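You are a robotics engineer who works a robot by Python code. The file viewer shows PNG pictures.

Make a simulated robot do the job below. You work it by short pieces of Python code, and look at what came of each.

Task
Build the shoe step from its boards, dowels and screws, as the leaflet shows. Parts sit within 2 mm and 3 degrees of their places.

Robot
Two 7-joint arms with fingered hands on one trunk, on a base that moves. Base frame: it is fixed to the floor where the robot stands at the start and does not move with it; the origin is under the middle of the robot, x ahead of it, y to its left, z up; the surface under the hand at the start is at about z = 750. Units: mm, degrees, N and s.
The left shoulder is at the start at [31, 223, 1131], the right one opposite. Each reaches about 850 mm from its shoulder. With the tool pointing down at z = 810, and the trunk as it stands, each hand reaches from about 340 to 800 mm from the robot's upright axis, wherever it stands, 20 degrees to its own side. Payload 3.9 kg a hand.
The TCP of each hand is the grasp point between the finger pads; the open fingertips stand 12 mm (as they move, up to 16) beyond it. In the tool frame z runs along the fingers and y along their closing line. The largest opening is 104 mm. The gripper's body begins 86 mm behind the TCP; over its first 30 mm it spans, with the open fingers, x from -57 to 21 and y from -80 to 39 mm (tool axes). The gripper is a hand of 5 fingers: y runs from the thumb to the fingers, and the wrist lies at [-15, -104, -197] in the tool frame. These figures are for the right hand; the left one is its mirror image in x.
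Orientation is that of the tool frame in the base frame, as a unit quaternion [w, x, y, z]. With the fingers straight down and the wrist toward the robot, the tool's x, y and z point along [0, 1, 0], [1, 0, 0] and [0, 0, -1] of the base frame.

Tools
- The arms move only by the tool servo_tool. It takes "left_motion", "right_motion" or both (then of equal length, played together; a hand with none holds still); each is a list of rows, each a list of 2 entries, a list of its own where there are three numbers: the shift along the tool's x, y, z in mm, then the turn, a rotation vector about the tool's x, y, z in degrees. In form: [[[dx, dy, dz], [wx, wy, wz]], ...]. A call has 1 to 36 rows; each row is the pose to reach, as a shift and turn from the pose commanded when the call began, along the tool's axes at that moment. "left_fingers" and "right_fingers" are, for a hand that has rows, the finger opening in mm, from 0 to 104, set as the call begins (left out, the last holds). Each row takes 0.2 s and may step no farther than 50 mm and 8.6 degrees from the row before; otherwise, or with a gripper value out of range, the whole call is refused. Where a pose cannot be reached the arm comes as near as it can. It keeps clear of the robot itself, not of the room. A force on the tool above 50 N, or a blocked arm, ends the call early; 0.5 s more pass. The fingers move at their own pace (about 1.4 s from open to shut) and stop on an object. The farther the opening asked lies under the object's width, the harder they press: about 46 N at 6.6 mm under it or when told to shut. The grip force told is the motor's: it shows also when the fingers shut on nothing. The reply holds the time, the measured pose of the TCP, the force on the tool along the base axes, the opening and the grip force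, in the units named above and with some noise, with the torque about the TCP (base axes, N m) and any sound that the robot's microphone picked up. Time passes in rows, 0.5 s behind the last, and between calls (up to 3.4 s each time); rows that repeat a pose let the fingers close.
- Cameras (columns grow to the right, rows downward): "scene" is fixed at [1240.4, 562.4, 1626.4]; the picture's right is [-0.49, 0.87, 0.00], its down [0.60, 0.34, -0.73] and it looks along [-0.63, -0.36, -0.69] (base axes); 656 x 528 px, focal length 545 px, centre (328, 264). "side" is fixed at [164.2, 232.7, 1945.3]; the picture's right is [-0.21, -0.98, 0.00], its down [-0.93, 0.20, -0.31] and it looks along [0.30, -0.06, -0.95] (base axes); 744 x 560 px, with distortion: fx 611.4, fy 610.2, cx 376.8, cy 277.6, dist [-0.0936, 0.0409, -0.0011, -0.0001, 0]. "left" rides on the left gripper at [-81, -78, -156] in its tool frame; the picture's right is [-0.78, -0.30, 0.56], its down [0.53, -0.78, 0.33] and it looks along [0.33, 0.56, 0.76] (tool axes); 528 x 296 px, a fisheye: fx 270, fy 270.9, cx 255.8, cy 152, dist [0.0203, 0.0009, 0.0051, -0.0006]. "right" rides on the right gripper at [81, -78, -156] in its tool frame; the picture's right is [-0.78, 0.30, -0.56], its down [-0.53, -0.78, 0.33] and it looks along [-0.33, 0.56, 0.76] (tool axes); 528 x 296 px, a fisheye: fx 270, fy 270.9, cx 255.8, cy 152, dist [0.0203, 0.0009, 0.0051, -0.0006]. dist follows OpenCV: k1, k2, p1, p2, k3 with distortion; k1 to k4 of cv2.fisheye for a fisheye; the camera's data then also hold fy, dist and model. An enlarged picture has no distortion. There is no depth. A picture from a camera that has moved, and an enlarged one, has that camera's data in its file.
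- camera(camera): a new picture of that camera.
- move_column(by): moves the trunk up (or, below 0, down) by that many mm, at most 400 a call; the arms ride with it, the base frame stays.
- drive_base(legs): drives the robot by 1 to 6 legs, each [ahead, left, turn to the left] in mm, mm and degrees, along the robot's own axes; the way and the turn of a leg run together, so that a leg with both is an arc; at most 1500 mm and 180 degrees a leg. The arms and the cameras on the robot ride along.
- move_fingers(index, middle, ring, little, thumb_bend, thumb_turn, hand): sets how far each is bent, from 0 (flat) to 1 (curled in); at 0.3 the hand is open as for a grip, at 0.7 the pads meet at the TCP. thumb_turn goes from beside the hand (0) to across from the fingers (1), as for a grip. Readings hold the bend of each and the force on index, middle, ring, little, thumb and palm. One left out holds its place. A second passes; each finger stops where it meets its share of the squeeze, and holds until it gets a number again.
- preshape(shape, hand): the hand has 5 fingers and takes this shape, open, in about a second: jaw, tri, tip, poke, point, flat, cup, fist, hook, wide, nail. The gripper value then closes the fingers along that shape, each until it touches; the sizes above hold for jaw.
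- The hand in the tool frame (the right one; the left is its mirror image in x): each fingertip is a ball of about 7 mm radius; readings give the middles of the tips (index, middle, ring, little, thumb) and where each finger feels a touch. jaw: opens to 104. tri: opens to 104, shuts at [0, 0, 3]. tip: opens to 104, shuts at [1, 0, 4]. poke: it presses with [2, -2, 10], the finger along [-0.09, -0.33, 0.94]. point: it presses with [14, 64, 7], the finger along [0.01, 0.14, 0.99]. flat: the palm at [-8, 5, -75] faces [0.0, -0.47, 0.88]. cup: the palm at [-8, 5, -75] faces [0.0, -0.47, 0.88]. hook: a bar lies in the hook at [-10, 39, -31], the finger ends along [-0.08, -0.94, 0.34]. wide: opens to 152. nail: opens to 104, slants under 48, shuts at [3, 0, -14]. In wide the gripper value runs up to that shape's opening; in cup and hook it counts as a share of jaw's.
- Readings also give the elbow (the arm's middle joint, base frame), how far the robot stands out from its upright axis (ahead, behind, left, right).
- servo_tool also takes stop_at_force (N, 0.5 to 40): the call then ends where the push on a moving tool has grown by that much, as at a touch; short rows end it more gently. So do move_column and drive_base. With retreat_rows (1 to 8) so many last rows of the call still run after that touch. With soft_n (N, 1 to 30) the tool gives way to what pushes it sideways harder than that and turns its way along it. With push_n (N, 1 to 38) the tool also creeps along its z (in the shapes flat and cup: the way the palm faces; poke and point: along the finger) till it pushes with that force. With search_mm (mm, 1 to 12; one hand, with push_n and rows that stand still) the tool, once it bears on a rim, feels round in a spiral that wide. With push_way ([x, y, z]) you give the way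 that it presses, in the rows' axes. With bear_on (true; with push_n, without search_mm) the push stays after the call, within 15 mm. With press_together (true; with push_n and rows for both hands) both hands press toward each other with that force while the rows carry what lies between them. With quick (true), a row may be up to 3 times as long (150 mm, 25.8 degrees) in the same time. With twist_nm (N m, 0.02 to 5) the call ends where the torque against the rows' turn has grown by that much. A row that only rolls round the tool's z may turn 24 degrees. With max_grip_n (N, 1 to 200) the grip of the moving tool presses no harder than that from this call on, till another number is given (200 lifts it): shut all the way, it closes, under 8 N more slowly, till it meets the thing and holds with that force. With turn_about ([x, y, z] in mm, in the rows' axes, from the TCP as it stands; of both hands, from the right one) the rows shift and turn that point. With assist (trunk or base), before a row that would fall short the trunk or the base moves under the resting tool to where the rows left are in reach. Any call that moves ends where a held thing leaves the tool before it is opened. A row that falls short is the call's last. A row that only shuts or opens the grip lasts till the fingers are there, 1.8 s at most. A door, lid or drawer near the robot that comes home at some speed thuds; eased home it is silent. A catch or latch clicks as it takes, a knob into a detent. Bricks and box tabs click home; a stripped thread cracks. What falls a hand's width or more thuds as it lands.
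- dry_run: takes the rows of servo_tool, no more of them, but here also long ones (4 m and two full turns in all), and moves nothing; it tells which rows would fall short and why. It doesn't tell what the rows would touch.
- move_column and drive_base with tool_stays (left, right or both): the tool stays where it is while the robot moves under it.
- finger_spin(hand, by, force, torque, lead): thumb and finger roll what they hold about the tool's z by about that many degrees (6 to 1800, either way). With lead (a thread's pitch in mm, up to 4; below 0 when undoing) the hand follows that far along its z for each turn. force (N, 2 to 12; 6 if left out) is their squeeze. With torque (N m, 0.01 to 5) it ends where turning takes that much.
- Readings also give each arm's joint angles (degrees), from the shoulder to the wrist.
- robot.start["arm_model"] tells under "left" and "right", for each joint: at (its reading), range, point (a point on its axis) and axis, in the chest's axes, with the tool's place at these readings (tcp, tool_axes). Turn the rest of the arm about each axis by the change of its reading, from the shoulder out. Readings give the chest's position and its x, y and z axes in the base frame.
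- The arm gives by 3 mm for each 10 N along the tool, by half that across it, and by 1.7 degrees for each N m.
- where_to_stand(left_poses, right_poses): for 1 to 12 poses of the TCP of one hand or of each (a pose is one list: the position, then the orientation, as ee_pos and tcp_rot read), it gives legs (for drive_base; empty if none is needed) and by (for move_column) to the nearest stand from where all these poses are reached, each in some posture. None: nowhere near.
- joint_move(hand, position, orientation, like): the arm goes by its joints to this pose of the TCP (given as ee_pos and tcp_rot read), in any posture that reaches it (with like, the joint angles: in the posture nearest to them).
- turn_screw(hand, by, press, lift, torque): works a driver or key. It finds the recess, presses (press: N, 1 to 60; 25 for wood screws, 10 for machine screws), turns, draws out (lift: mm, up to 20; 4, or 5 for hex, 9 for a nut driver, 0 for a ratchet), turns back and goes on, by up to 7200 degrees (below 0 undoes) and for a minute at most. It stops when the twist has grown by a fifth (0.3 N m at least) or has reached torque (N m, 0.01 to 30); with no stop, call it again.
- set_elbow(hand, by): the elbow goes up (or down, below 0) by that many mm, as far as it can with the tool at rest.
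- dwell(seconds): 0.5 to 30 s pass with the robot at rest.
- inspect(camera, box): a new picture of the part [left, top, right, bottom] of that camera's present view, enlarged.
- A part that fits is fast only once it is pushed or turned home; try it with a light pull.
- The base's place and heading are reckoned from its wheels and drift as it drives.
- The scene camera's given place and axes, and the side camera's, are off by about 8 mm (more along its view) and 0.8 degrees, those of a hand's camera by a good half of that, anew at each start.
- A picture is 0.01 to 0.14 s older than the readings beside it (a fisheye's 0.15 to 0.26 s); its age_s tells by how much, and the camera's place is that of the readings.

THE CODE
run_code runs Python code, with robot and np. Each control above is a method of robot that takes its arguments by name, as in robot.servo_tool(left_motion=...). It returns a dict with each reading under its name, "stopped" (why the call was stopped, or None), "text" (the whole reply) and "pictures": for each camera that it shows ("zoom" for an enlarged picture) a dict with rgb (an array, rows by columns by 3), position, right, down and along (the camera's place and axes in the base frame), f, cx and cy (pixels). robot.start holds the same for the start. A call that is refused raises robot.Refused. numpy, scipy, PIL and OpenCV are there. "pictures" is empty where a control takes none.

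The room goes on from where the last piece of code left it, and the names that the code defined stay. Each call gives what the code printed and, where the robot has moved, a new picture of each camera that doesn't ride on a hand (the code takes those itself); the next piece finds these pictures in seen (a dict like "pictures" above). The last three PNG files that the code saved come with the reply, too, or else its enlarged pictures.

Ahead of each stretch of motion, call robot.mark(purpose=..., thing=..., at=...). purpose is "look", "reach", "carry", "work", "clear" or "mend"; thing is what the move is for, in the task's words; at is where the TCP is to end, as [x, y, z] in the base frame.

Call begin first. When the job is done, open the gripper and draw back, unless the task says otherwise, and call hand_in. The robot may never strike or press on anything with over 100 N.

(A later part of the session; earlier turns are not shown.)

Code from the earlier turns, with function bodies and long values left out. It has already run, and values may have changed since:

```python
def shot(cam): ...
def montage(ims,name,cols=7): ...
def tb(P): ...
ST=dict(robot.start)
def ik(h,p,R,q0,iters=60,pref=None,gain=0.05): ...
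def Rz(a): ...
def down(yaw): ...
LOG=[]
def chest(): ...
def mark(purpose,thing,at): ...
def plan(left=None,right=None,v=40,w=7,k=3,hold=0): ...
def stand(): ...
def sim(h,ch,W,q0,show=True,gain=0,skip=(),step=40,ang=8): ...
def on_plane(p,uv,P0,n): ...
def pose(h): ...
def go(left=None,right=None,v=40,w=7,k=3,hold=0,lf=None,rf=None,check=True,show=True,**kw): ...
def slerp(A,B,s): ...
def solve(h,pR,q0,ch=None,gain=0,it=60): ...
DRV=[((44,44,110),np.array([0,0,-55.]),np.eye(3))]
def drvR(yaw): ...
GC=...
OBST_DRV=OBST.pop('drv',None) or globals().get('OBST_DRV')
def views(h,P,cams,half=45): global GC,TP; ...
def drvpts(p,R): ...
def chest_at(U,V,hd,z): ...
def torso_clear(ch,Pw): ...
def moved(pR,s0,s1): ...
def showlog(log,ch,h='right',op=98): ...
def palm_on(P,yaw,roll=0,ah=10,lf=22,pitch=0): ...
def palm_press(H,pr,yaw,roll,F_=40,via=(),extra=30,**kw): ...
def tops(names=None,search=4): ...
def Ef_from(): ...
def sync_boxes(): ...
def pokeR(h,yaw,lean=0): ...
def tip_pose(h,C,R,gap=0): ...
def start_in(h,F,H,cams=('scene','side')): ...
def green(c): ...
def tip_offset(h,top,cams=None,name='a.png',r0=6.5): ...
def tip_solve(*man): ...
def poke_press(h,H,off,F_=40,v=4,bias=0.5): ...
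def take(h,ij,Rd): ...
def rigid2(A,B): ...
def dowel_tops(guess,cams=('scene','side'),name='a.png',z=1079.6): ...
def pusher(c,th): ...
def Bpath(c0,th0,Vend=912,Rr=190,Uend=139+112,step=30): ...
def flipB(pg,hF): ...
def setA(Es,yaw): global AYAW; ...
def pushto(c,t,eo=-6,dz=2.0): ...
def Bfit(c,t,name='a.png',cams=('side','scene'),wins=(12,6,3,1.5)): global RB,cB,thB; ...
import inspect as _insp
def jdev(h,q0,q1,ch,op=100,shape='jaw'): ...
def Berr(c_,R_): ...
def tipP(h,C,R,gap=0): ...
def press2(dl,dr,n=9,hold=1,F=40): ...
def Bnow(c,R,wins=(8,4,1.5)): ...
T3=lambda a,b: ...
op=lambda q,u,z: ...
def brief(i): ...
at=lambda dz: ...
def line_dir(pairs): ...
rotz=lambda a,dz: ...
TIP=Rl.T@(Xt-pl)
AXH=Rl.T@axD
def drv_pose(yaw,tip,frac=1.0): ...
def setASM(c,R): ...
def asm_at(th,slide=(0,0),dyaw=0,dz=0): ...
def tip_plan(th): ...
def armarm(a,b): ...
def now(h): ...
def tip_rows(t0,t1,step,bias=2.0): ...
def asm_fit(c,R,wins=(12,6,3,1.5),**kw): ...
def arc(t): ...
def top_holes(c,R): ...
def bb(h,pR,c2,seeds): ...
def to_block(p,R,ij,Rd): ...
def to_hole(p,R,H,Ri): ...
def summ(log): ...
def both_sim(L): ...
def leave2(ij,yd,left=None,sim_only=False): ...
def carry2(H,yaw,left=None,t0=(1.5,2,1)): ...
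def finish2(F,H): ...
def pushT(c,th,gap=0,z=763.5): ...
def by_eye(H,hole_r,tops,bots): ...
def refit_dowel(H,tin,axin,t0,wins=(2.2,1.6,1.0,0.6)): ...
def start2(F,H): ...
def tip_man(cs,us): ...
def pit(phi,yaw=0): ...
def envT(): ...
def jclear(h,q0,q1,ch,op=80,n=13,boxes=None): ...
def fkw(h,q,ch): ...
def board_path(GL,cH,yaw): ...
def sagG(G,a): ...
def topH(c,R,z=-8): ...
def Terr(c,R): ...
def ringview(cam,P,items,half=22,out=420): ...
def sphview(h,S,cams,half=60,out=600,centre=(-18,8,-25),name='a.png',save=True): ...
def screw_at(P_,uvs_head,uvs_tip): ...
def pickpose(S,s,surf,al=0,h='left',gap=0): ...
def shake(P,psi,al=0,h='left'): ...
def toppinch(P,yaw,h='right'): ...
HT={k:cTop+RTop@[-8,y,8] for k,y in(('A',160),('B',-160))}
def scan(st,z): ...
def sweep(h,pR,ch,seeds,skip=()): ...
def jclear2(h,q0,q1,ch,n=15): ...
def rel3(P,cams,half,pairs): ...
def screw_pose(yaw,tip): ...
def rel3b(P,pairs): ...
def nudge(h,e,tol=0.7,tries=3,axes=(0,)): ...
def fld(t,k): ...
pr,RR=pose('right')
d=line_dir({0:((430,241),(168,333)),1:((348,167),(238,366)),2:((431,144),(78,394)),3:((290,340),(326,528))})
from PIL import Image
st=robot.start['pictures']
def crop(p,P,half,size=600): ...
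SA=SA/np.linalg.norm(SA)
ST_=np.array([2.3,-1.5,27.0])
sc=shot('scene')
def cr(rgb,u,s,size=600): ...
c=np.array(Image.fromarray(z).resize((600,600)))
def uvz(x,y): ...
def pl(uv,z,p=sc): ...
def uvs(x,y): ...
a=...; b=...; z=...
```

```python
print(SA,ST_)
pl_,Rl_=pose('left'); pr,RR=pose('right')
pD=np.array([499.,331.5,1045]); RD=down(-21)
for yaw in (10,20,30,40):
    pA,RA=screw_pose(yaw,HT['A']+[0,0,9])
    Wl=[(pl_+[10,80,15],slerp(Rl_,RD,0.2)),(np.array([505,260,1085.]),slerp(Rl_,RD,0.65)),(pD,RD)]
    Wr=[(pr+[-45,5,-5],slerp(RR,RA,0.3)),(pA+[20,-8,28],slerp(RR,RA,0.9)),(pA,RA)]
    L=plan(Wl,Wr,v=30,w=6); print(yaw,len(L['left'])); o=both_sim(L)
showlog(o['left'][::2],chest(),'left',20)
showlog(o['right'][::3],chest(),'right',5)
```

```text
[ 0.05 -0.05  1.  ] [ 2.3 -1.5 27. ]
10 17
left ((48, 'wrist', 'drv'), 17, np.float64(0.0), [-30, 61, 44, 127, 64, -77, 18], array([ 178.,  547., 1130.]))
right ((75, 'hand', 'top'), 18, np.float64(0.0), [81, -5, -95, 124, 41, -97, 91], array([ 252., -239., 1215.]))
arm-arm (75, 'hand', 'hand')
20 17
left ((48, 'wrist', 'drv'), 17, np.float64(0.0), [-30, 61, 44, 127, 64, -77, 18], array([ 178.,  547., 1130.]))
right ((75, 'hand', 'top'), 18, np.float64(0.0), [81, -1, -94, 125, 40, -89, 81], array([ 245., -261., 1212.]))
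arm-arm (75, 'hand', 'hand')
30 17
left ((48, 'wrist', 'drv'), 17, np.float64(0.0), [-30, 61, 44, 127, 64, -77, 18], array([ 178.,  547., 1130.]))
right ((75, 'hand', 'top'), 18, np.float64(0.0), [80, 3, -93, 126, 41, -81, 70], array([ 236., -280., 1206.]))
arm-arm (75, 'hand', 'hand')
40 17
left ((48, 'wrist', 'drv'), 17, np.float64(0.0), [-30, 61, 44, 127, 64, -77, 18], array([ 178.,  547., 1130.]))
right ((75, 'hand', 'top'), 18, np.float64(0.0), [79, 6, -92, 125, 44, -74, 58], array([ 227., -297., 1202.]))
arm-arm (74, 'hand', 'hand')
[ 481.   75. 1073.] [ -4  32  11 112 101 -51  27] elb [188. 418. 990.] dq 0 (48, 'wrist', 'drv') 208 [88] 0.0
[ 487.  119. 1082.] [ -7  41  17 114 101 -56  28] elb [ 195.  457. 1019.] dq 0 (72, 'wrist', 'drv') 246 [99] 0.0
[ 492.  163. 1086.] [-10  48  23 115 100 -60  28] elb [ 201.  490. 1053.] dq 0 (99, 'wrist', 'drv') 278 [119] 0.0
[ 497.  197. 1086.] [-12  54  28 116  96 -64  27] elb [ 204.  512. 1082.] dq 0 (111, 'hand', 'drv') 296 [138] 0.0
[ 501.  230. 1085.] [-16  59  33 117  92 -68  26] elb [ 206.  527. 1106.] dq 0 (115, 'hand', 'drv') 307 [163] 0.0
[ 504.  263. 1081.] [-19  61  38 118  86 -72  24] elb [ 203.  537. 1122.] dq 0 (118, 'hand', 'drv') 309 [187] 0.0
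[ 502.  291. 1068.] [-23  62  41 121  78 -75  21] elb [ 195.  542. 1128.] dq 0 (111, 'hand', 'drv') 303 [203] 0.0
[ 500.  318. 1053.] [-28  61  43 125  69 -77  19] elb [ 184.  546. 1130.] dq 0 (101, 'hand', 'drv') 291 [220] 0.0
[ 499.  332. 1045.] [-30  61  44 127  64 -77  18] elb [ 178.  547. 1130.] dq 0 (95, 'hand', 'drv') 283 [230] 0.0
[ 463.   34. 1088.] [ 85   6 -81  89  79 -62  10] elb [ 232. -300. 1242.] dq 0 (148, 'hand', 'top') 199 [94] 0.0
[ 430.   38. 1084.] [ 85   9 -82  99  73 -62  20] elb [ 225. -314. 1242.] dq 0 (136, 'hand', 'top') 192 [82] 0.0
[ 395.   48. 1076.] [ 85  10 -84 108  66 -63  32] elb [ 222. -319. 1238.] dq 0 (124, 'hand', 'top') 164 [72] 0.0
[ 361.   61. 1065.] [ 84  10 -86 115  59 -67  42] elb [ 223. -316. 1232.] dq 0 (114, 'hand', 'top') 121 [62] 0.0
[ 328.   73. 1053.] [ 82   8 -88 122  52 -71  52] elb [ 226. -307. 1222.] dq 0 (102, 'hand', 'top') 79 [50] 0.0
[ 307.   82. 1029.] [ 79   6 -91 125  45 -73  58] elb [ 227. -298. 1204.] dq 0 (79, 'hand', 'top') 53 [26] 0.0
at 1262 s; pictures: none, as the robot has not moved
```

```python
pA,RA=screw_pose(25,HT['A']+[0,0,9])
pD=np.array([499.,331.5,1020])
Wl=[(pl_+[10,80,15],slerp(Rl_,RD,0.2)),(np.array([505,260,1075.]),slerp(Rl_,RD,0.65)),(pD,RD)]
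Wr=[(pr+[-45,5,-5],slerp(RR,RA,0.3)),(pA+[20,-8,28],slerp(RR,RA,0.9)),(pA,RA)]
L=plan(Wl,Wr,v=26,w=6); o=both_sim(L)
mark('carry','second screw',pA)
r=go(Wl,Wr,v=26,w=6,hold=1,lf=92)
views('right',HT['A']+[0,0,12],('right','side','scene','left'),30)
montage([g[0] for g in GC],'a.png',cols=2)
```

```text
left ((48, 'wrist', 'drv'), 17, np.float64(0.0), [-31, 59, 41, 126, 61, -74, 17], array([ 169.,  546., 1123.]))
right ((75, 'hand', 'top'), 18, np.float64(0.0), [80, 1, -94, 125, 40, -85, 76], array([ 241., -271., 1209.]))
arm-arm (74, 'hand', 'hand')
t=1266.6  {'right_touch': [[2.8, 2.4, -13.8], None, None, None, [1.5, -5.3, -14.6]]}
left p [ 499.   331.5 1020. ] read-p [-2.5  3.1  2.2] dR [-0.   0.   0.3] F [-0.4 -0.4 -0.2] M [-0.01 -0.02 -0.02] gap 90.1 grip 0.0 ff [0.0, 0.0, 0.1, 0.0, 0.1, 0.0] q [-31, 58, 41, 126, 60, -74, 16] elb [ 167.  544. 1123.]
right p [ 304.    82.6 1026.1] read-p [-0.8  0.5 -0.2] dR [-0.   0.   0.1] F [-0.5  0.8 -0.2] M [-0.02  0.02  0.01] gap 2.5 grip 5.0 ff [4.0, 0.1, 0.1, 0.1, 4.1, 0.0] q [79, 1, -94, 125, 39, -86, 75] elb [ 241. -268. 1207.]
Traceback (most recent call last):
  File "code596", line 9, in <module>
    views('right',HT['A']+[0,0,12],('right','side','scene','left'),30)
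    ~~~~~^^^^^^^^^^^^^^^^^^^^^^^^^^^^^^^^^^^^^^^^^^^^^^^^^^^^^^^^^^^^^
  File "code189", line 6, in views
    TP.append(q); GC.append(gridcrop(q,P,half,600,stretch=False))
                            ~~~~~~~~^^^^^^^^^^^^^^^^^^^^^^^^^^^^
  File "code127", line 5, in gridcrop
    k=q['f']/((bs(P)-q['position'])@Rcam(q))[2]; uv=proj(q,bs(P))[0]; s=out/(2*half_mm*k); im=crop(q,uv,half_mm*k,[],out,'')
                                                                                              ~~~~^^^^^^^^^^^^^^^^^^^^^^^^^^
TypeError: crop() takes from 3 to 4 positional arguments but 6 were given
at 1267 s; pictures: scene, side, 4497_zoom.png
```

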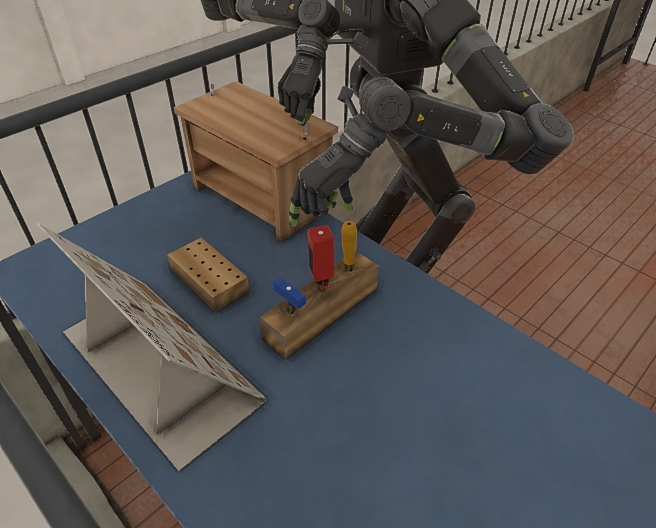

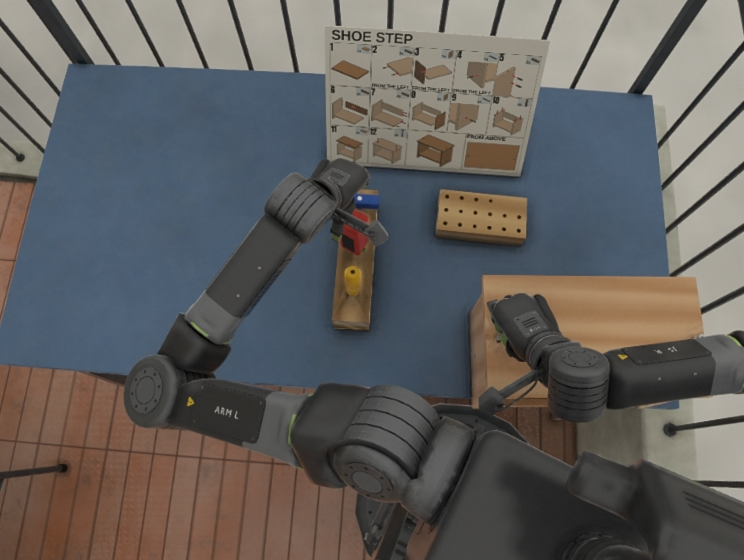

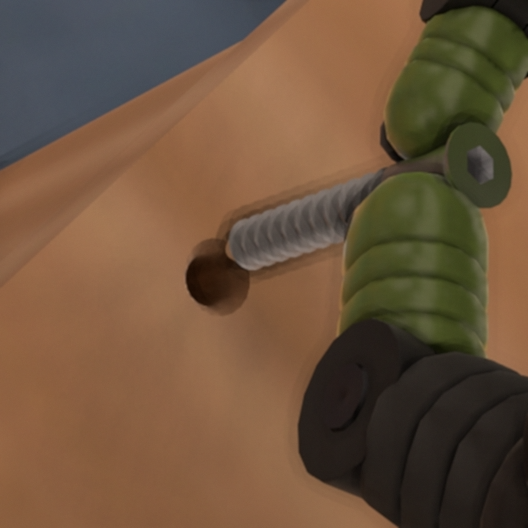

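```python
import linecache
hits=[]
for k,v in linecache.cache.items():
    if isinstance(k,str) and k.startswith('code') and len(v)>2:
        for i,ln in enumerate(v[2]):
            if ln.startswith('def crop(') : hits.append((k,i))
print(hits)
for k,i in hits:
    L_=linecache.cache[k][2]; j=i+1
    while j<len(L_) and L_[j].startswith(' '): j+=1
    print(k,''.join(L_[i:j]))
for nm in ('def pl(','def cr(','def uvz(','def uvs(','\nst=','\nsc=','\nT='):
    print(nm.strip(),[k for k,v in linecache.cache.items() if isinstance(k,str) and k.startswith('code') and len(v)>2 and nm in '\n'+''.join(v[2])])
```

```text
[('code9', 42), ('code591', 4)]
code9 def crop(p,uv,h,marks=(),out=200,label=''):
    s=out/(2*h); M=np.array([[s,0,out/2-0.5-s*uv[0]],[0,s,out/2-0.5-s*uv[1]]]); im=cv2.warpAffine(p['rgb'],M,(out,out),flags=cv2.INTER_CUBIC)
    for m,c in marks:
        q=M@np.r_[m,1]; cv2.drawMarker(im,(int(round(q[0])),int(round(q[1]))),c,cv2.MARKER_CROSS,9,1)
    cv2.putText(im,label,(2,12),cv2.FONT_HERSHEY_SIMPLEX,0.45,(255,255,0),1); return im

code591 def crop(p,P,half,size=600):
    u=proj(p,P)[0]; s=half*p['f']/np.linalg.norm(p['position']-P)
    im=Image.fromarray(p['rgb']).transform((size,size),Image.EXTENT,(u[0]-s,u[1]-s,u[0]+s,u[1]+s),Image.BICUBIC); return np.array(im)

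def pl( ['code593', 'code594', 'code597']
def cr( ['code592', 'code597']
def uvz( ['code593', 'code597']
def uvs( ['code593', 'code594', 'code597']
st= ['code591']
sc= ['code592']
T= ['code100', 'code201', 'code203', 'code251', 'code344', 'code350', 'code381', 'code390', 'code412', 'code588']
at 1267 s; pictures: none, as the robot has not moved
```

```python
L_=linecache.cache['code9'][2]; exec(''.join(L_[42:47]))
views('right',HT['A']+[0,0,12],('right','scene','side'),25)
montage([g[0] for g in GC],'a.png',cols=3)
```

```text
at 1267 s; pictures: a.png
```

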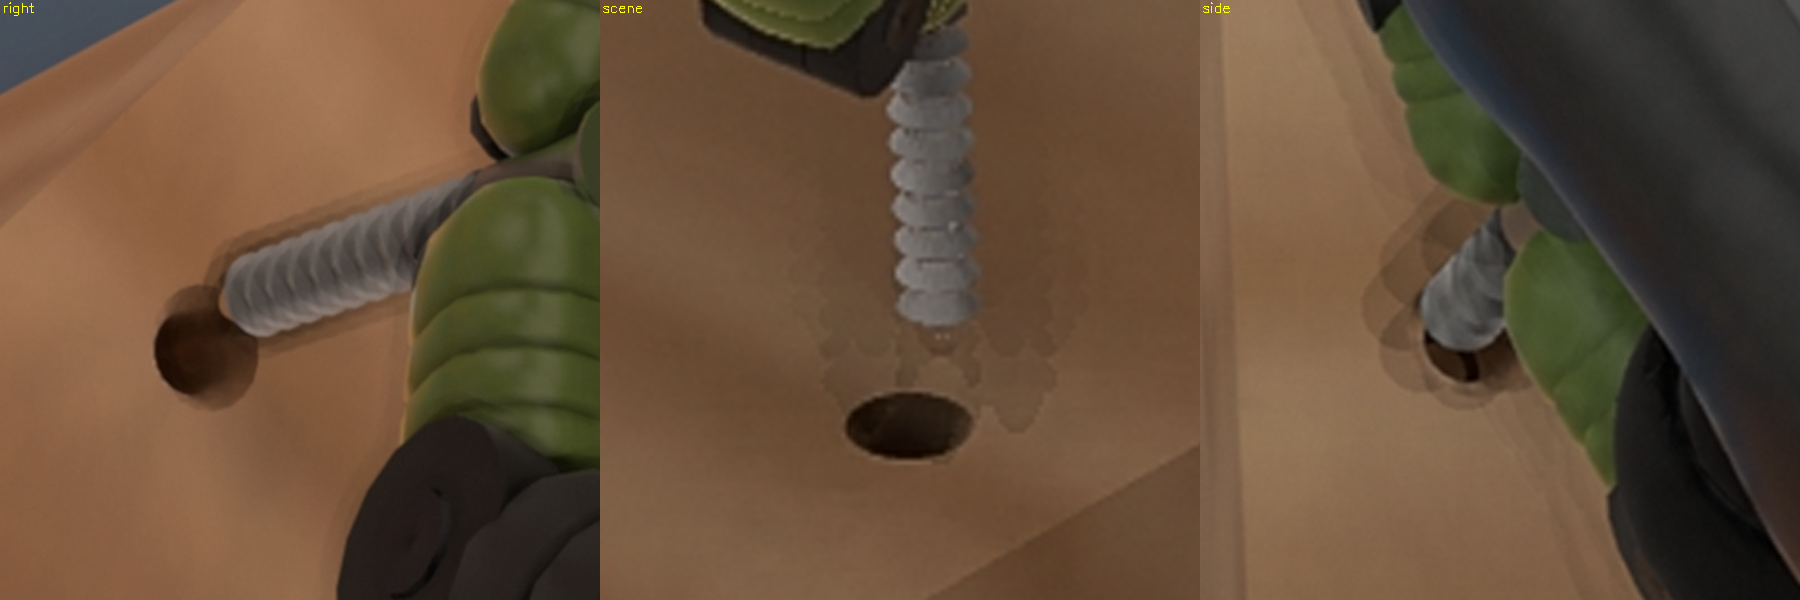

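```python
e=rel3b(HT['A'],{0:((253,297),(206,347)),1:((337,305),(309,426))})
e2=rel3b(HT['A'],{0:((253,297),(206,347)),1:((337,305),(309,426)),2:((264,309),(284,326))})
print(line_dir({0:((460,212),(253,297)),1:((331,74),(337,305))}))
```

```text
rel [-1.05  3.03 12.01] res [0.26 0.08 0.24 0.15]
rel [-1.12  3.38 12.05] res [ 0.03 -0.2   0.54  0.22  0.62 -0.17]
[-0.02 -0.02 -1.  ]
at 1267 s; pictures: none, as the robot has not moved
```

```python
pr,RR=pose('right')
mark('carry','second screw',pr+[1.1,-3.1,-27])
r=go(right=[(pr+[1.1,-3.1,-6],RR)],v=4,k=1,hold=1)
views('right',HT['A']+[0,0,8],('right','scene','side'),20)
montage([g[0] for g in GC],'a.png',cols=3)
```

```text
t=1267.4  {'right_touch': [[3.3, 1.7, -14.0], None, None, None, [1.6, -5.7, -15.1]]}
right p [ 305.1   79.5 1020.1] read-p [-1.   2.4  1.6] dR [-0.   0.   0.1] F [-0.1 -1.3 -0.2] M [-0.02 -0.03  0.  ] gap 2.5 grip 5.3 ff [4.0, 0.0, 0.1, 0.0, 4.0, 0.1] q [79, 2, -95, 125, 38, -85, 75] elb [ 236. -272. 1204.]
at 1267 s; pictures: scene, side, a.png
```

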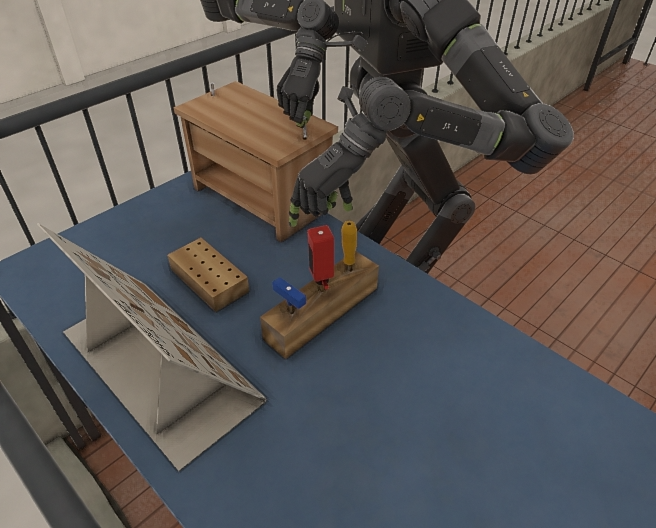

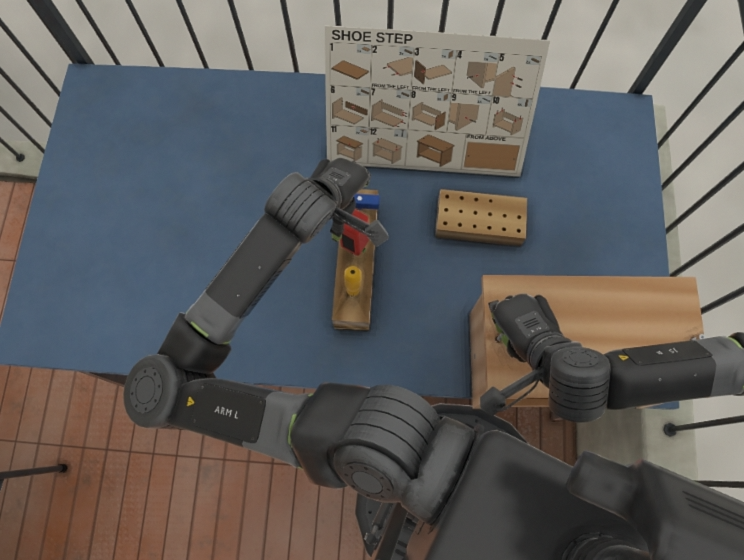

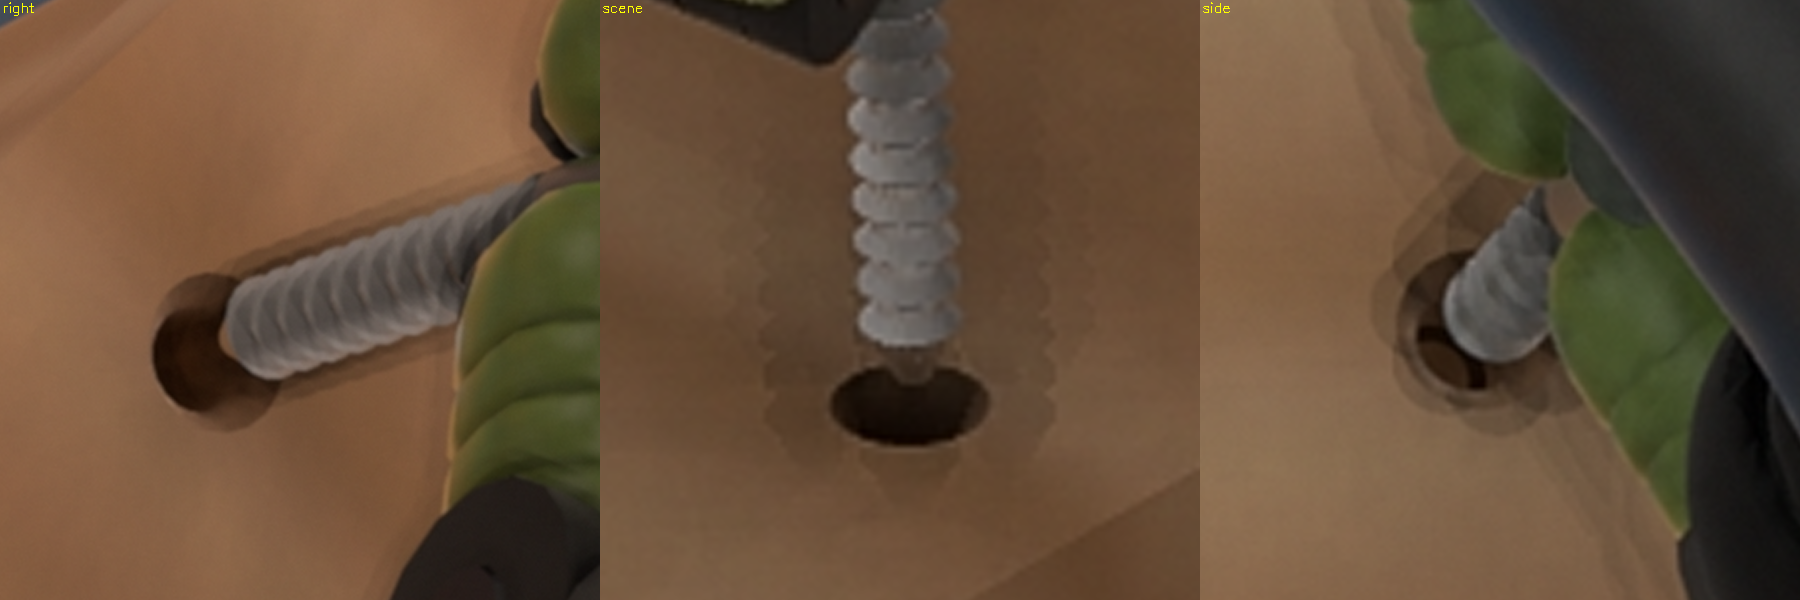

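```python
e=rel3b(HT['A'],{0:((261,330),(217,352)),1:((309,320),(310,405)),2:((297,310),(280,325))})
pr,RR=pose('right')
dxy=np.clip(-e[:2],-0.7,0.7)
r=go(right=[(pr+[dxy[0],dxy[1],-5],RR),(pr+[dxy[0]+0.2,dxy[1]+0.2,-23],RR)],v=4,k=1,hold=1,stop_at_force=2)
print(r['stopped'],pose('right')[0]-pr)
views('right',HT['A']+[0,0,14],('right','scene','side'),25)
montage([g[0] for g in GC],'a.png',cols=3)
```

```text
rel [-0.22  0.19  6.28] res [ 0.25  0.21  0.21  0.1  -0.12 -0.09]
t=1269.5 STOPPED: stopped in row 7 (right hand): the force on the tool changed by as much as was asked; the commanded pose now lies on the row's line, as far along as the tool got {'right_touch': [[3.6, 2.3, -14.0], None, None, None, [2.0, -5.4, -12.8]], 'stopped in row 7 (right hand)': "the force on the tool changed by as much as was asked; the commanded pose now lies on the row's line, as far along as the tool got"}
right p [306.1  79.5 996.7] read-p [-1.   2.4  1.6] dR [-0.   0.   0.1] F [-0.1  0.5  0.6] M [ 0.01  0.   -0.04] gap 2.3 grip 4.9 ff [4.1, 0.0, 0.0, 0.0, 5.0, 0.0] q [77, 2, -98, 124, 36, -83, 76] elb [ 233. -272. 1192.]
stopped in row 7 (right hand): the force on the tool changed by as much as was asked; the commanded pose now lies on the row's line, as far along as the tool got [  0.95  -0.02 -23.4 ]
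at 1269 s; pictures: scene, side, a.png
```

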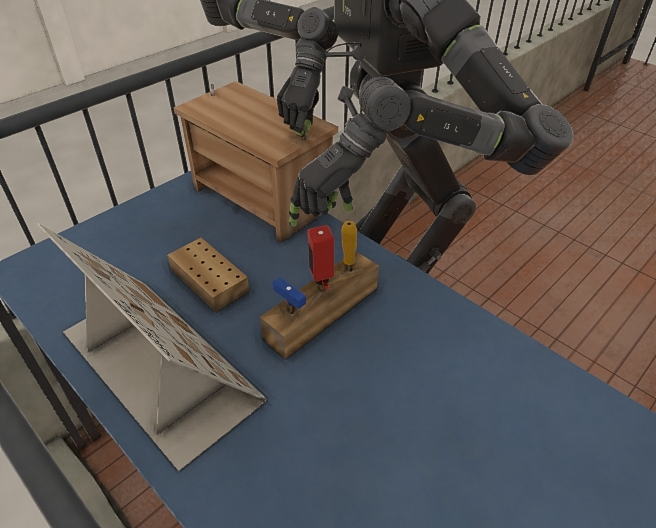

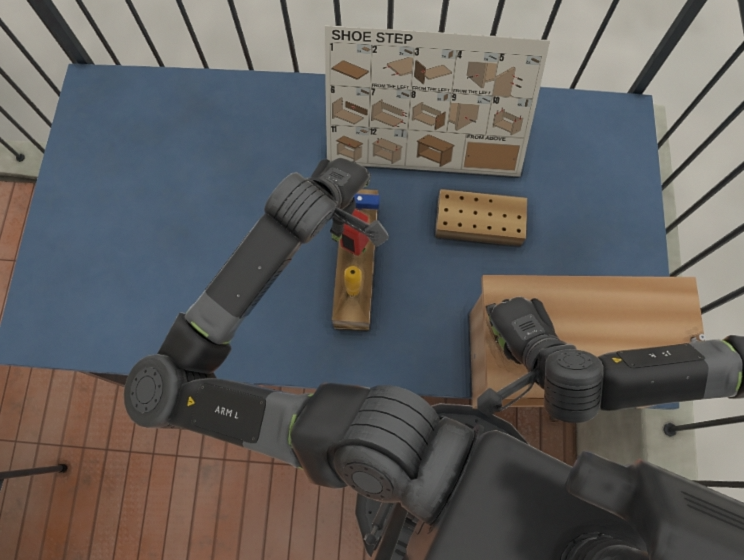

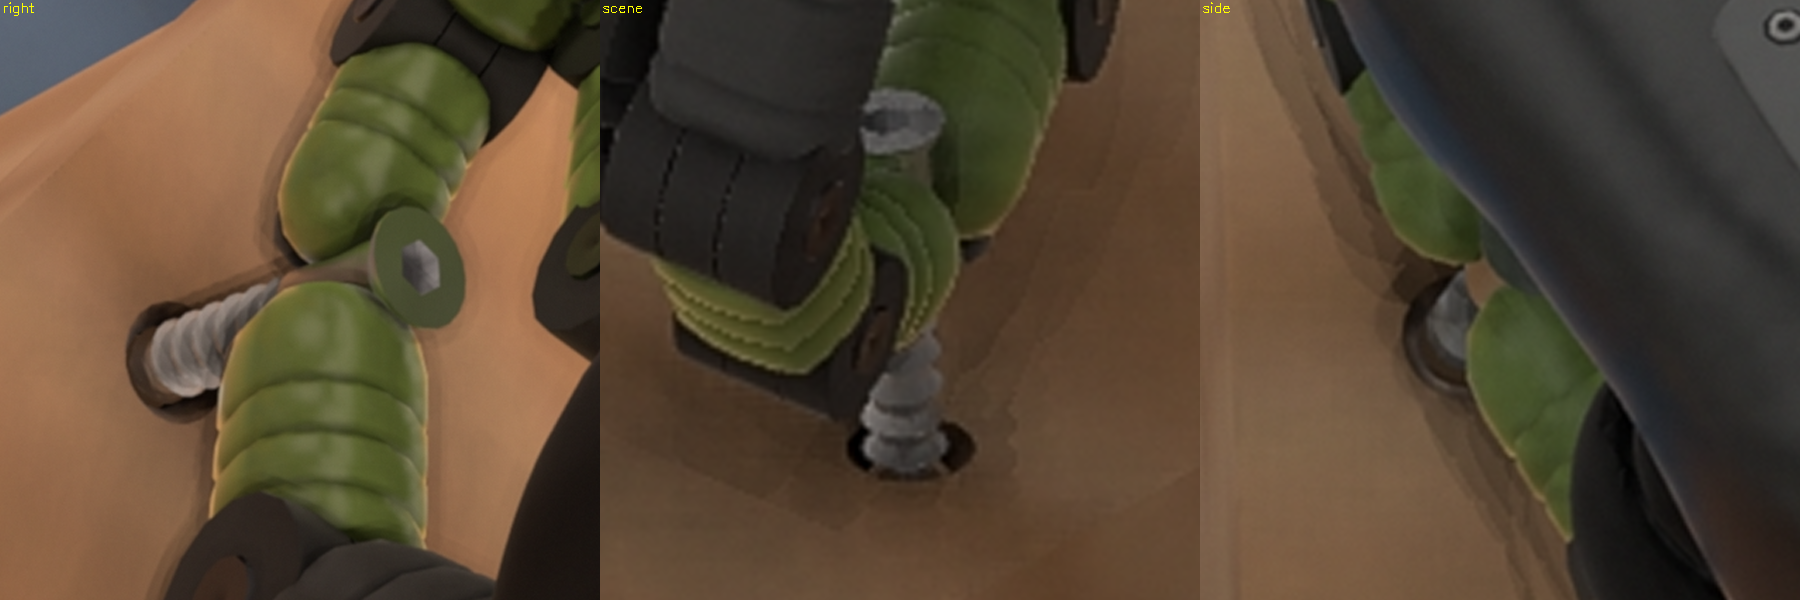

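```python
print(chest(),TIP,AXH,stand())
```

```text
(array([  -8.18,   65.59, 1268.1 ]), array([[ 0.92,  0.4 ,  0.  ],
       [-0.4 ,  0.92,  0.  ],
       [-0.  , -0.  ,  1.  ]])) [ -9.32   4.44 148.56] [-0.01  0.02  1.  ] (array([17.06, 51.44]), np.float64(-23.528525699306385))
at 1269 s; pictures: none, as the robot has not moved
```

```python
ch=chest(); qL=np.array(ST['left_joint angles'],float)
q,e_,ea,P=ik('left',(pose('left')[0]-ch[0])@ch[1],ch[1].T@pose('left')[1],qL,5); print((ch[0]+P@ch[1].T).round(0))
pG=np.array([499.,331.5,904])
def route(ch,yA,yB,show=False):
    A1=drv_pose(yA,HT['A']+[0,0,36]); A0=drv_pose(yA,HT['A']+[0,0,-4]); B1=drv_pose(yB,HT['B']+[0,0,36]); B0=drv_pose(yB,HT['B']+[0,0,-4])
    W=[(pG,RD),(pG+[0,0,140],RD),(pG+[-30,-60,290],slerp(RD,A1[1],0.5)),(A1[0]+[0,0,15],A1[1]),A1,A0,(A1[0]+[0,0,15],A1[1]),(B1[0]+[0,0,15],B1[1]),B1,B0]
    q,log=sim('left',ch,W,qL,show=show); return log
for yA,yB in [(-21,-21),(-40,-40),(-60,-60),(-80,-70),(-100,-80),(-120,-90)]:
    print(yA,yB); log=route(ch,yA,yB,True); print(summ(log),min(torso_clear(ch,l[3]) for l in log))
```

```text
[[  89.  191. 1268.]
 [ 117.  255. 1267.]
 [ 126.  342. 1223.]
 [ 169.  545. 1123.]
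 [ 254.  502. 1149.]
 [ 407.  383. 1217.]
 [ 438.  371. 1173.]]
-21 -21
  [ 499.  332. 1044.] [-31  61  44 127  64 -76  18] err 0.0 elbow [ 177.  549. 1135.] clear (-9, 'hand', 'drv')
  [ 469.  272. 1194.] [-20  84  52 131  83 -91  38] err 0.0 elbow [ 252.  553. 1243.] clear (123, 'hand', 'drv')
  [ 305.   91. 1190.] [-34 137  73 141 104 -81  94] err 49.3 elbow [ 336.  388. 1472.] clear (238, 'hand', 'top')
  [ 305.   91. 1175.] [-40 137  75 141 102 -83  96] err 56.9 elbow [ 354.  378. 1458.] clear (223, 'hand', 'top')
  [ 305.   91. 1135.] [-50 140  75 141  94 -85 100] err 73.4 elbow [ 384.  352. 1431.] clear (183, 'hand', 'top')
  [ 305.   91. 1190.] [-52 135  91 141 101 -94  97] err 62.7 elbow [ 380.  377. 1421.] clear (210, 'hand', 'top')
  [ 322. -228. 1190.] [-63 144  82 130  65 -58 108] err 210.8 elbow [ 415.  318. 1390.] clear (238, 'hand', 'top')
  [ 322. -228. 1175.] [-63 144  80 131  64 -57 108] err 212.1 elbow [ 415.  318. 1390.] clear (223, 'hand', 'top')
  [ 322. -228. 1135.] [-63 144  74 132  59 -53 112] err 218.4 elbow [ 416.  318. 1388.] clear (183, 'hand', 'top')
((-9, 'hand', 'drv'), 3, np.float64(218.4), [-63, 144, 74, 132, 59, -53, 112], array([ 416.,  318., 1388.])) 39
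-40 -40
  [ 499.  332. 1044.] [-31  61  44 127  64 -76  18] err 0.0 elbow [ 177.  549. 1135.] clear (-9, 'hand', 'drv')
  [ 469.  272. 1194.] [-20  82  53 129  88 -88  26] err 0.0 elbow [ 248.  554. 1234.] clear (123, 'hand', 'drv')
  [ 307.   91. 1190.] [-33 128  69 141 105 -71  68] err 49.5 elbow [ 329.  433. 1443.] clear (238, 'hand', 'top')
  [ 307.   91. 1175.] [-39 128  71 141 102 -72  69] err 57.1 elbow [ 344.  427. 1430.] clear (223, 'hand', 'top')
  [ 307.   91. 1135.] [-50 128  72 141  94 -72  71] err 73.7 elbow [ 371.  411. 1403.] clear (183, 'hand', 'top')
  [ 307.   91. 1190.] [-51 125  88 141 101 -82  71] err 62.9 elbow [ 366.  425. 1397.] clear (210, 'hand', 'top')
  [ 324. -229. 1190.] [-63 144  91 122  75 -68  88] err 215.8 elbow [ 413.  318. 1393.] clear (238, 'hand', 'top')
  [ 324. -229. 1175.] [-63 144  91 121  73 -67  89] err 228.8 elbow [ 413.  318. 1393.] clear (223, 'hand', 'top')
  [ 324. -229. 1135.] [-63 144  72 126  67 -42  86] err 193.1 elbow [ 416.  318. 1387.] clear (183, 'hand', 'top')
((-9, 'hand', 'drv'), 3, np.float64(228.8), [-63, 144, 72, 126, 67, -42, 86], array([ 416.,  318., 1387.])) 47
-60 -60
  [ 499.  332. 1044.] [-31  61  44 127  64 -76  18] err 0.0 elbow [ 177.  549. 1135.] clear (-9, 'hand', 'drv')
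  [ 469.  272. 1194.] [-20  81  53 126  93 -86  14] err 0.0 elbow [ 246.  554. 1230.] clear (123, 'hand', 'drv')
  [ 310.   89. 1190.] [-30 120  61 141 109 -60  40] err 36.3 elbow [ 316.  468. 1418.] clear (238, 'hand', 'top')
  [ 310.   89. 1175.] [-35 120  62 141 106 -60  40] err 43.4 elbow [ 327.  464. 1408.] clear (223, 'hand', 'top')
  [ 310.   89. 1135.] [-44 120  62 141  99 -58  41] err 58.6 elbow [ 347.  455. 1388.] clear (183, 'hand', 'top')
  [ 310.   89. 1190.] [-42 118  75 141 106 -66  42] err 48.8 elbow [ 337.  466. 1389.] clear (210, 'hand', 'top')
  [ 326. -231. 1190.] [-63 144  79 124  72 -41  68] err 164.9 elbow [ 415.  318. 1389.] clear (238, 'hand', 'top')
  [ 326. -231. 1175.] [-63 144  77 125  69 -40  69] err 166.6 elbow [ 415.  318. 1389.] clear (223, 'hand', 'top')
  [ 326. -231. 1135.] [-63 144  72 126  64 -37  73] err 173.3 elbow [ 416.  318. 1387.] clear (183, 'hand', 'top')
((-9, 'hand', 'drv'), 3, np.float64(173.3), [-63, 144, 72, 126, 64, -37, 73], array([ 416.,  318., 1387.])) 64
-80 -70
  [ 499.  332. 1044.] [-31  61  44 127  64 -76  18] err 0.0 elbow [ 177.  549. 1135.] clear (-9, 'hand', 'drv')
  [ 469.  272. 1194.] [-20  81  53 122  99 -85   2] err 0.0 elbow [ 247.  554. 1231.] clear (123, 'hand', 'drv')
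  [ 311.   87. 1190.] [-27 116  54 141 116 -52  13] err 13.0 elbow [ 308.  485. 1402.] clear (238, 'hand', 'top')
  [ 311.   87. 1175.] [-30 116  54 141 114 -51  13] err 19.5 elbow [ 314.  482. 1398.] clear (223, 'hand', 'top')
  [ 311.   87. 1135.] [-38 116  51 141 108 -47  12] err 33.0 elbow [ 330.  474. 1386.] clear (183, 'hand', 'top')
  [ 311.   87. 1190.] [-32 115  59 141 115 -54  14] err 24.3 elbow [ 314.  486. 1392.] clear (210, 'hand', 'top')
  [ 327. -232. 1190.] [-63 144  78 123  77 -36  55] err 158.3 elbow [ 415.  318. 1389.] clear (238, 'hand', 'top')
  [ 327. -232. 1175.] [-63 144  76 123  75 -35  56] err 160.0 elbow [ 415.  318. 1388.] clear (223, 'hand', 'top')
  [ 327. -232. 1135.] [-63 144  71 124  71 -32  58] err 166.6 elbow [ 416.  318. 1387.] clear (183, 'hand', 'top')
((-9, 'hand', 'drv'), 3, np.float64(166.6), [-63, 144, 71, 124, 71, -32, 58], array([ 416.,  318., 1387.])) 89
-100 -80
  [ 499.  332. 1044.] [-31  61  44 127  64 -76  18] err 0.0 elbow [ 177.  549. 1135.] clear (-9, 'hand', 'drv')
  [ 469.  272. 1194.] [-20  82  52 119 105 -84  -9] err 0.0 elbow [ 249.  553. 1236.] clear (123, 'hand', 'drv')
  [ 312.   84. 1190.] [-29 116  52 138 129 -51 -16] err 0.0 elbow [ 312.  482. 1401.] clear (238, 'hand', 'top')
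  [ 312.   84. 1175.] [-30 116  50 139 126 -49 -16] err 0.0 elbow [ 315.  482. 1397.] clear (223, 'hand', 'top')
  [ 312.   84. 1135.] [-35 116  46 141 118 -43 -15] err 2.7 elbow [ 325.  477. 1389.] clear (183, 'hand', 'top')
  [ 312.   84. 1190.] [-29 116  52 138 129 -51 -16] err 0.0 elbow [ 312.  482. 1401.] clear (210, 'hand', 'top')
  [ 328. -233. 1190.] [-63 144  77 121  84 -32  40] err 154.7 elbow [ 415.  318. 1389.] clear (238, 'hand', 'top')
  [ 328. -233. 1175.] [-63 144  75 121  83 -31  41] err 156.4 elbow [ 415.  318. 1388.] clear (223, 'hand', 'top')
  [ 328. -233. 1135.] [-63 144  70 123  78 -28  44] err 162.9 elbow [ 416.  318. 1387.] clear (183, 'hand', 'top')
((-9, 'hand', 'drv'), 3, np.float64(162.9), [-63, 144, 70, 123, 78, -28, 44], array([ 416.,  318., 1387.])) 118
-120 -90
  [ 499.  332. 1044.] [-31  61  44 127  64 -76  18] err 0.0 elbow [ 177.  549. 1135.] clear (-9, 'hand', 'drv')
  [ 469.  272. 1194.] [-20  84  50 115 111 -85 -21] err 0.0 elbow [ 253.  553. 1244.] clear (115, 'hand', 'drv')
  [ 311.   81. 1190.] [-34 121  53 131 142 -55 -44] err 0.0 elbow [ 328.  461. 1412.] clear (238, 'hand', 'top')
  [ 311.   81. 1175.] [-35 121  51 132 140 -53 -44] err 0.0 elbow [ 331.  460. 1408.] clear (223, 'hand', 'top')
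  [ 311.   81. 1135.] [-39 121  47 135 134 -48 -45] err 0.0 elbow [ 340.  456. 1398.] clear (183, 'hand', 'top')
  [ 311.   81. 1190.] [-34 121  53 131 142 -55 -44] err 0.0 elbow [ 328.  461. 1412.] clear (210, 'hand', 'top')
  [ 328. -234. 1190.] [-63 144  77 119  94 -29  23] err 154.1 elbow [ 415.  318. 1389.] clear (238, 'hand', 'top')
  [ 328. -234. 1175.] [-63 144  75 120  92 -28  25] err 155.8 elbow [ 416.  318. 1388.] clear (223, 'hand', 'top')
  [ 328. -234. 1135.] [-63 144  70 121  87 -25  28] err 162.2 elbow [ 416.  318. 1386.] clear (183, 'hand', 'top')
((-9, 'hand', 'drv'), 3, np.float64(162.2), [-63, 144, 70, 121, 87, -25, 28], array([ 416.,  318., 1386.])) 138
at 1269 s; pictures: none, as the robot has not moved
```

```python
xs=np.array([eval(fld(t,'robot x, y, heading')) for t in LOG if fld(t,'robot x, y, heading')]); Tt=np.array([tb(np.array([x,y,0.])) for x,y,_ in xs]); print(Tt.min(0),Tt.max(0), np.unique((Tt[:,:2]/20).round()*20,axis=0).tolist())
s0=(*stand()[0],stand()[1])
def route2(s1,yA,yB,yR=-35,z=1268,show=False):
    ch1=chest_at(*s1,z)
    up=(pG+[0,0,150],RD); st_=moved(up,s0,s1)
    q,_=solve('left',up,qL)
    A1=drv_pose(yA,HT['A']+[0,0,36]); A0=drv_pose(yA,HT['A']+[0,0,-4]); B1=drv_pose(yB,HT['B']+[0,0,36]); B0=drv_pose(yB,HT['B']+[0,0,-4]); RR_=down(yR)
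    W=[st_,(A1[0]+[0,90,25],A1[1]),(A1[0]+[0,0,15],A1[1]),A1,A0,(A1[0]+[0,0,15],A1[1]),(B1[0]+[0,0,15],B1[1]),B1,B0,(B1[0],B1[1]),(np.array([420,150,1175.]),RR_),(pG+[0,0,130],RR_),(pG,RR_),(pG+[0,0,130],RR_)]
    q,log=sim('left',ch1,W,q,show=show,skip=('drv',)); return log,ch1
for s1 in [(-200,10,-30),(-246,30,-30),(-246,0,-30),(-200,20,-40),(-250,20,-40),(-280,0,-20)]:
  for yA,yB in [(-40,-50),(-60,-70)]:
    log,ch1=route2(s1,yA,yB); print(s1,yA,yB,summ(log),min(torso_clear(ch1,l[3]) for l in log))
```

```text
[-233.89    3.38    0.  ] [ 29.4  531.77   0.  ] [[-240.0, 260.0], [-140.0, 60.0], [-140.0, 460.0], [-140.0, 540.0], [-120.0, 160.0], [-60.0, 100.0], [-40.0, 160.0], [-40.0, 180.0], [-40.0, 240.0], [-40.0, 260.0], [0.0, 0.0], [20.0, 60.0], [20.0, 160.0], [20.0, 240.0], [20.0, 480.0]]
(-200, 10, -30) -40 -50 ((53, 'hand', 'sdrv'), 3, np.float64(74.7), [-35, 110, 0, 68, 150, -35, -47], array([ 144.,  424., 1349.])) 220
(-200, 10, -30) -60 -70 ((53, 'hand', 'sdrv'), 3, np.float64(70.4), [-35, 110, 0, 68, 150, -35, -47], array([ 144.,  424., 1349.])) 236
(-246, 30, -30) -40 -50 ((50, 'hand', 'sdrv'), 3, np.float64(103.7), [-57, 116, 18, 54, 158, -39, -51], array([ 137.,  403., 1334.])) 236
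(-246, 30, -30) -60 -70 ((50, 'hand', 'sdrv'), 3, np.float64(102.9), [-57, 116, 18, 54, 158, -39, -51], array([ 137.,  403., 1334.])) 246
(-246, 0, -30) -40 -50 ((50, 'hand', 'sdrv'), 3, np.float64(73.9), [-59, 114, 20, 49, 160, -43, -55], array([ 134.,  380., 1324.])) 237
(-246, 0, -30) -60 -70 ((50, 'hand', 'sdrv'), 3, np.float64(73.5), [-59, 114, 20, 49, 160, -43, -55], array([ 134.,  380., 1324.])) 247
(-200, 20, -40) -40 -50 ((55, 'hand', 'sdrv'), 3, np.float64(6.1), [-53, 76, 58, 76, 95, -58, -24], array([ 124.,  460., 1221.])) 228
(-200, 20, -40) -60 -70 ((55, 'hand', 'sdrv'), 3, np.float64(0.0), [-35, 73, 50, 76, 88, -64, -24], array([ 125.,  452., 1192.])) 247
(-250, 20, -40) -40 -50 ((53, 'hand', 'sdrv'), 3, np.float64(20.3), [-5, 97, -16, 60, 131, -45, -40], array([ 127.,  420., 1300.])) 246
(-250, 20, -40) -60 -70 ((53, 'hand', 'sdrv'), 3, np.float64(20.3), [-5, 97, -16, 60, 131, -45, -40], array([ 127.,  420., 1300.])) 253
(-280, 0, -20) -40 -50 ((51, 'hand', 'sdrv'), 3, np.float64(169.3), [-63, 130, 21, 53, 161, -31, -48], array([  78.,  371., 1348.])) 242
(-280, 0, -20) -60 -70 ((51, 'hand', 'sdrv'), 3, np.float64(172.1), [-63, 130, 21, 53, 161, -31, -48], array([  78.,  371., 1348.])) 246
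at 1269 s; pictures: none, as the robot has not moved
```

```python
log,ch1=route2((-200,20,-40),-60,-70,show=True)
for s1 in [(-200,20,-40),(-200,0,-45),(-220,20,-45),(-200,20,-50),(-220,0,-50),(-230,30,-55)]:
  for yA,yB in [(-45,-60),(-60,-70),(-60,-60)]:
    log,ch1=route2(s1,yA,yB); Q=np.array([l[2] for l in log]); print(s1,yA,yB,summ(log)[:3],min(torso_clear(ch1,l[3]) for l in log),Q.min(0).round(0).astype(int).tolist(),Q.max(0).round(0).astype(int).tolist())
print([ (j['range']) for j in robot.start['arm_model']['left']['joints']] if 'joints' in robot.start['arm_model']['left'] else robot.start['arm_model']['left'])
```

```text
[ 310.  179. 1200.] [-23  72  65 119  96 -98  -2] err 0.0 elbow [ 136.  444. 1188.] clear (147, 'hand', 'top')
  [ 310.   89. 1190.] [-25  85  54 122  95 -81  10] err 0.0 elbow [ 166.  432. 1252.] clear (238, 'hand', 'top')
  [ 310.   89. 1175.] [-26  84  53 123  93 -79  10] err 0.0 elbow [ 163.  435. 1244.] clear (223, 'hand', 'top')
  [ 310.   89. 1135.] [-29  80  49 125  88 -75   9] err 0.0 elbow [ 153.  440. 1225.] clear (183, 'hand', 'top')
  [ 310.   89. 1190.] [-25  85  54 122  95 -81  10] err 0.0 elbow [ 166.  432. 1252.] clear (210, 'hand', 'top')
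  [ 327. -232. 1190.] [-60 144  65  85 104 -52  17] err 0.0 elbow [ 251.  166. 1399.] clear (238, 'hand', 'top')
  [ 327. -232. 1175.] [-61 144  64  86 103 -50  18] err 0.0 elbow [ 253.  165. 1394.] clear (223, 'hand', 'top')
  [ 327. -232. 1135.] [-63 144  61  88 100 -45  20] err 0.0 elbow [ 257.  163. 1383.] clear (183, 'hand', 'top')
  [ 327. -232. 1175.] [-60 144  63  86 104 -49  18] err 0.0 elbow [ 252.  165. 1397.] clear (223, 'hand', 'top')
  [ 420.  150. 1175.] [-32  85  55 107  81 -78  18] err 0.0 elbow [ 164.  434. 1251.] clear (223, 'hand', 'top')
  [ 499.  332. 1034.] [-32  72  48  76  86 -66 -24] err 0.0 elbow [ 126.  450. 1185.] clear (150, 'hand', 'sdrv')
  [499. 332. 904.] [-23  68  24  68  91 -49 -33] err 0.0 elbow [ 125.  438. 1153.] clear (55, 'hand', 'sdrv')
  [ 499.  332. 1034.] [-35  73  50  76  88 -64 -24] err 0.0 elbow [ 125.  452. 1192.] clear (75, 'hand', 'sdrv')
(-200, 20, -40) -45 -60 ((55, 'hand', 'sdrv'), 3, np.float64(0.5)) 238 [-63, 63, 20, 68, 71, -100, -34] [-22, 144, 68, 130, 101, -42, 40]
(-200, 20, -40) -60 -70 ((55, 'hand', 'sdrv'), 3, np.float64(0.0)) 247 [-63, 63, 24, 68, 73, -98, -33] [-23, 144, 65, 126, 108, -45, 27]
(-200, 20, -40) -60 -60 ((55, 'hand', 'sdrv'), 3, np.float64(0.5)) 240 [-63, 63, 20, 68, 73, -98, -34] [-23, 144, 68, 126, 101, -42, 38]
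(-200, 0, -45) -45 -60 ((55, 'hand', 'sdrv'), 5, np.float64(0.0)) 241 [-56, 54, 48, 67, 70, -109, -41] [-21, 135, 79, 133, 95, -48, 41]
(-200, 0, -45) -60 -70 ((55, 'hand', 'sdrv'), 7, np.float64(0.0)) 258 [-56, 52, 46, 67, 71, -108, -41] [-19, 135, 78, 128, 104, -43, 27]
(-200, 0, -45) -60 -60 ((55, 'hand', 'sdrv'), 7, np.float64(0.0)) 249 [-55, 52, 46, 67, 71, -108, -41] [-19, 136, 78, 128, 96, -46, 41]
(-220, 20, -45) -45 -60 ((55, 'hand', 'sdrv'), 7, np.float64(0.0)) 254 [-58, 58, 40, 64, 69, -105, -39] [-18, 139, 74, 129, 99, -46, 37]
(-220, 20, -45) -60 -70 ((55, 'hand', 'sdrv'), 8, np.float64(0.0)) 258 [-58, 56, 42, 64, 71, -104, -39] [-15, 139, 73, 126, 108, -42, 25]
(-220, 20, -45) -60 -60 ((55, 'hand', 'sdrv'), 7, np.float64(0.0)) 252 [-56, 56, 42, 64, 71, -104, -39] [-15, 140, 73, 126, 100, -44, 36]
(-200, 20, -50) -45 -60 ((55, 'hand', 'sdrv'), 3, np.float64(0.0)) 238 [-58, 48, 54, 71, 69, -112, -39] [-27, 131, 87, 135, 91, -52, 44]
(-200, 20, -50) -60 -70 ((55, 'hand', 'sdrv'), 3, np.float64(0.0)) 262 [-56, 47, 49, 71, 67, -112, -41] [-23, 131, 85, 130, 100, -46, 30]
(-200, 20, -50) -60 -60 ((55, 'hand', 'sdrv'), 3, np.float64(0.0)) 254 [-55, 47, 50, 71, 67, -112, -41] [-23, 132, 85, 130, 95, -50, 44]
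(-220, 0, -50) -45 -60 ((55, 'hand', 'sdrv'), 3, np.float64(0.0)) 261 [-56, 53, 53, 62, 69, -112, -45] [-24, 127, 88, 131, 92, -52, 39]
(-220, 0, -50) -60 -70 ((55, 'hand', 'sdrv'), 3, np.float64(0.0)) 276 [-55, 51, 50, 62, 69, -112, -46] [-21, 127, 86, 127, 101, -47, 24]
(-220, 0, -50) -60 -60 ((55, 'hand', 'sdrv'), 3, np.float64(0.0)) 267 [-54, 51, 50, 62, 69, -112, -46] [-21, 128, 86, 127, 94, -50, 39]
(-230, 30, -55) -45 -60 ((55, 'hand', 'sdrv'), 3, np.float64(0.0)) 268 [-59, 49, 54, 65, 68, -112, -42] [-29, 124, 93, 132, 89, -55, 39]
(-230, 30, -55) -60 -70 ((55, 'hand', 'sdrv'), 3, np.float64(0.0)) 288 [-58, 49, 54, 65, 68, -112, -43] [-26, 124, 91, 127, 98, -50, 25]
(-230, 30, -55) -60 -60 ((55, 'hand', 'sdrv'), 3, np.float64(0.0)) 281 [-57, 49, 54, 65, 68, -112, -43] [-26, 124, 91, 127, 92, -54, 39]
{'at': [64.67, 34.88, -37.88, 106.38, 42.26, -101.79, 41.22], 'range': [[-66.0, 170.0], [-23.0, 147.0], [-147.0, 147.0], [2.0, 144.0], [-164.0, 164.0], [-115.0, 115.0], [-172.0, 172.0]], 'point': [[39.2, 153.7, -0.4], [39.2, 223.2, -0.4], [112.1, 279.4, -34.8], [295.3, 400.5, -103.9], [353.8, 346.2, -45.5], [439.9, 213.7, 86.0], [476.2, 213.7, 44.7]], 'axis': [[0.0, -1.0, 0.0002], [0.4271, 0.0001, 0.9042], [-0.7418, -0.5718, 0.3505], [0.1458, -0.6476, -0.7479], [-0.4188, 0.6445, -0.6397], [-0.4948, -0.7527, -0.4344], [-0.6598, 0.0001, 0.7514]], 'slides': [False, False, False, False, False, False, False], 'tcp': [558.8, 198.7, -102.9], 'tool_axes': [[-0.0004, 1.0, -0.0005], [0.9972, 0.0004, 0.0747], [0.0747, -0.0005, -0.9972]]}
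at 1269 s; pictures: none, as the robot has not moved
```

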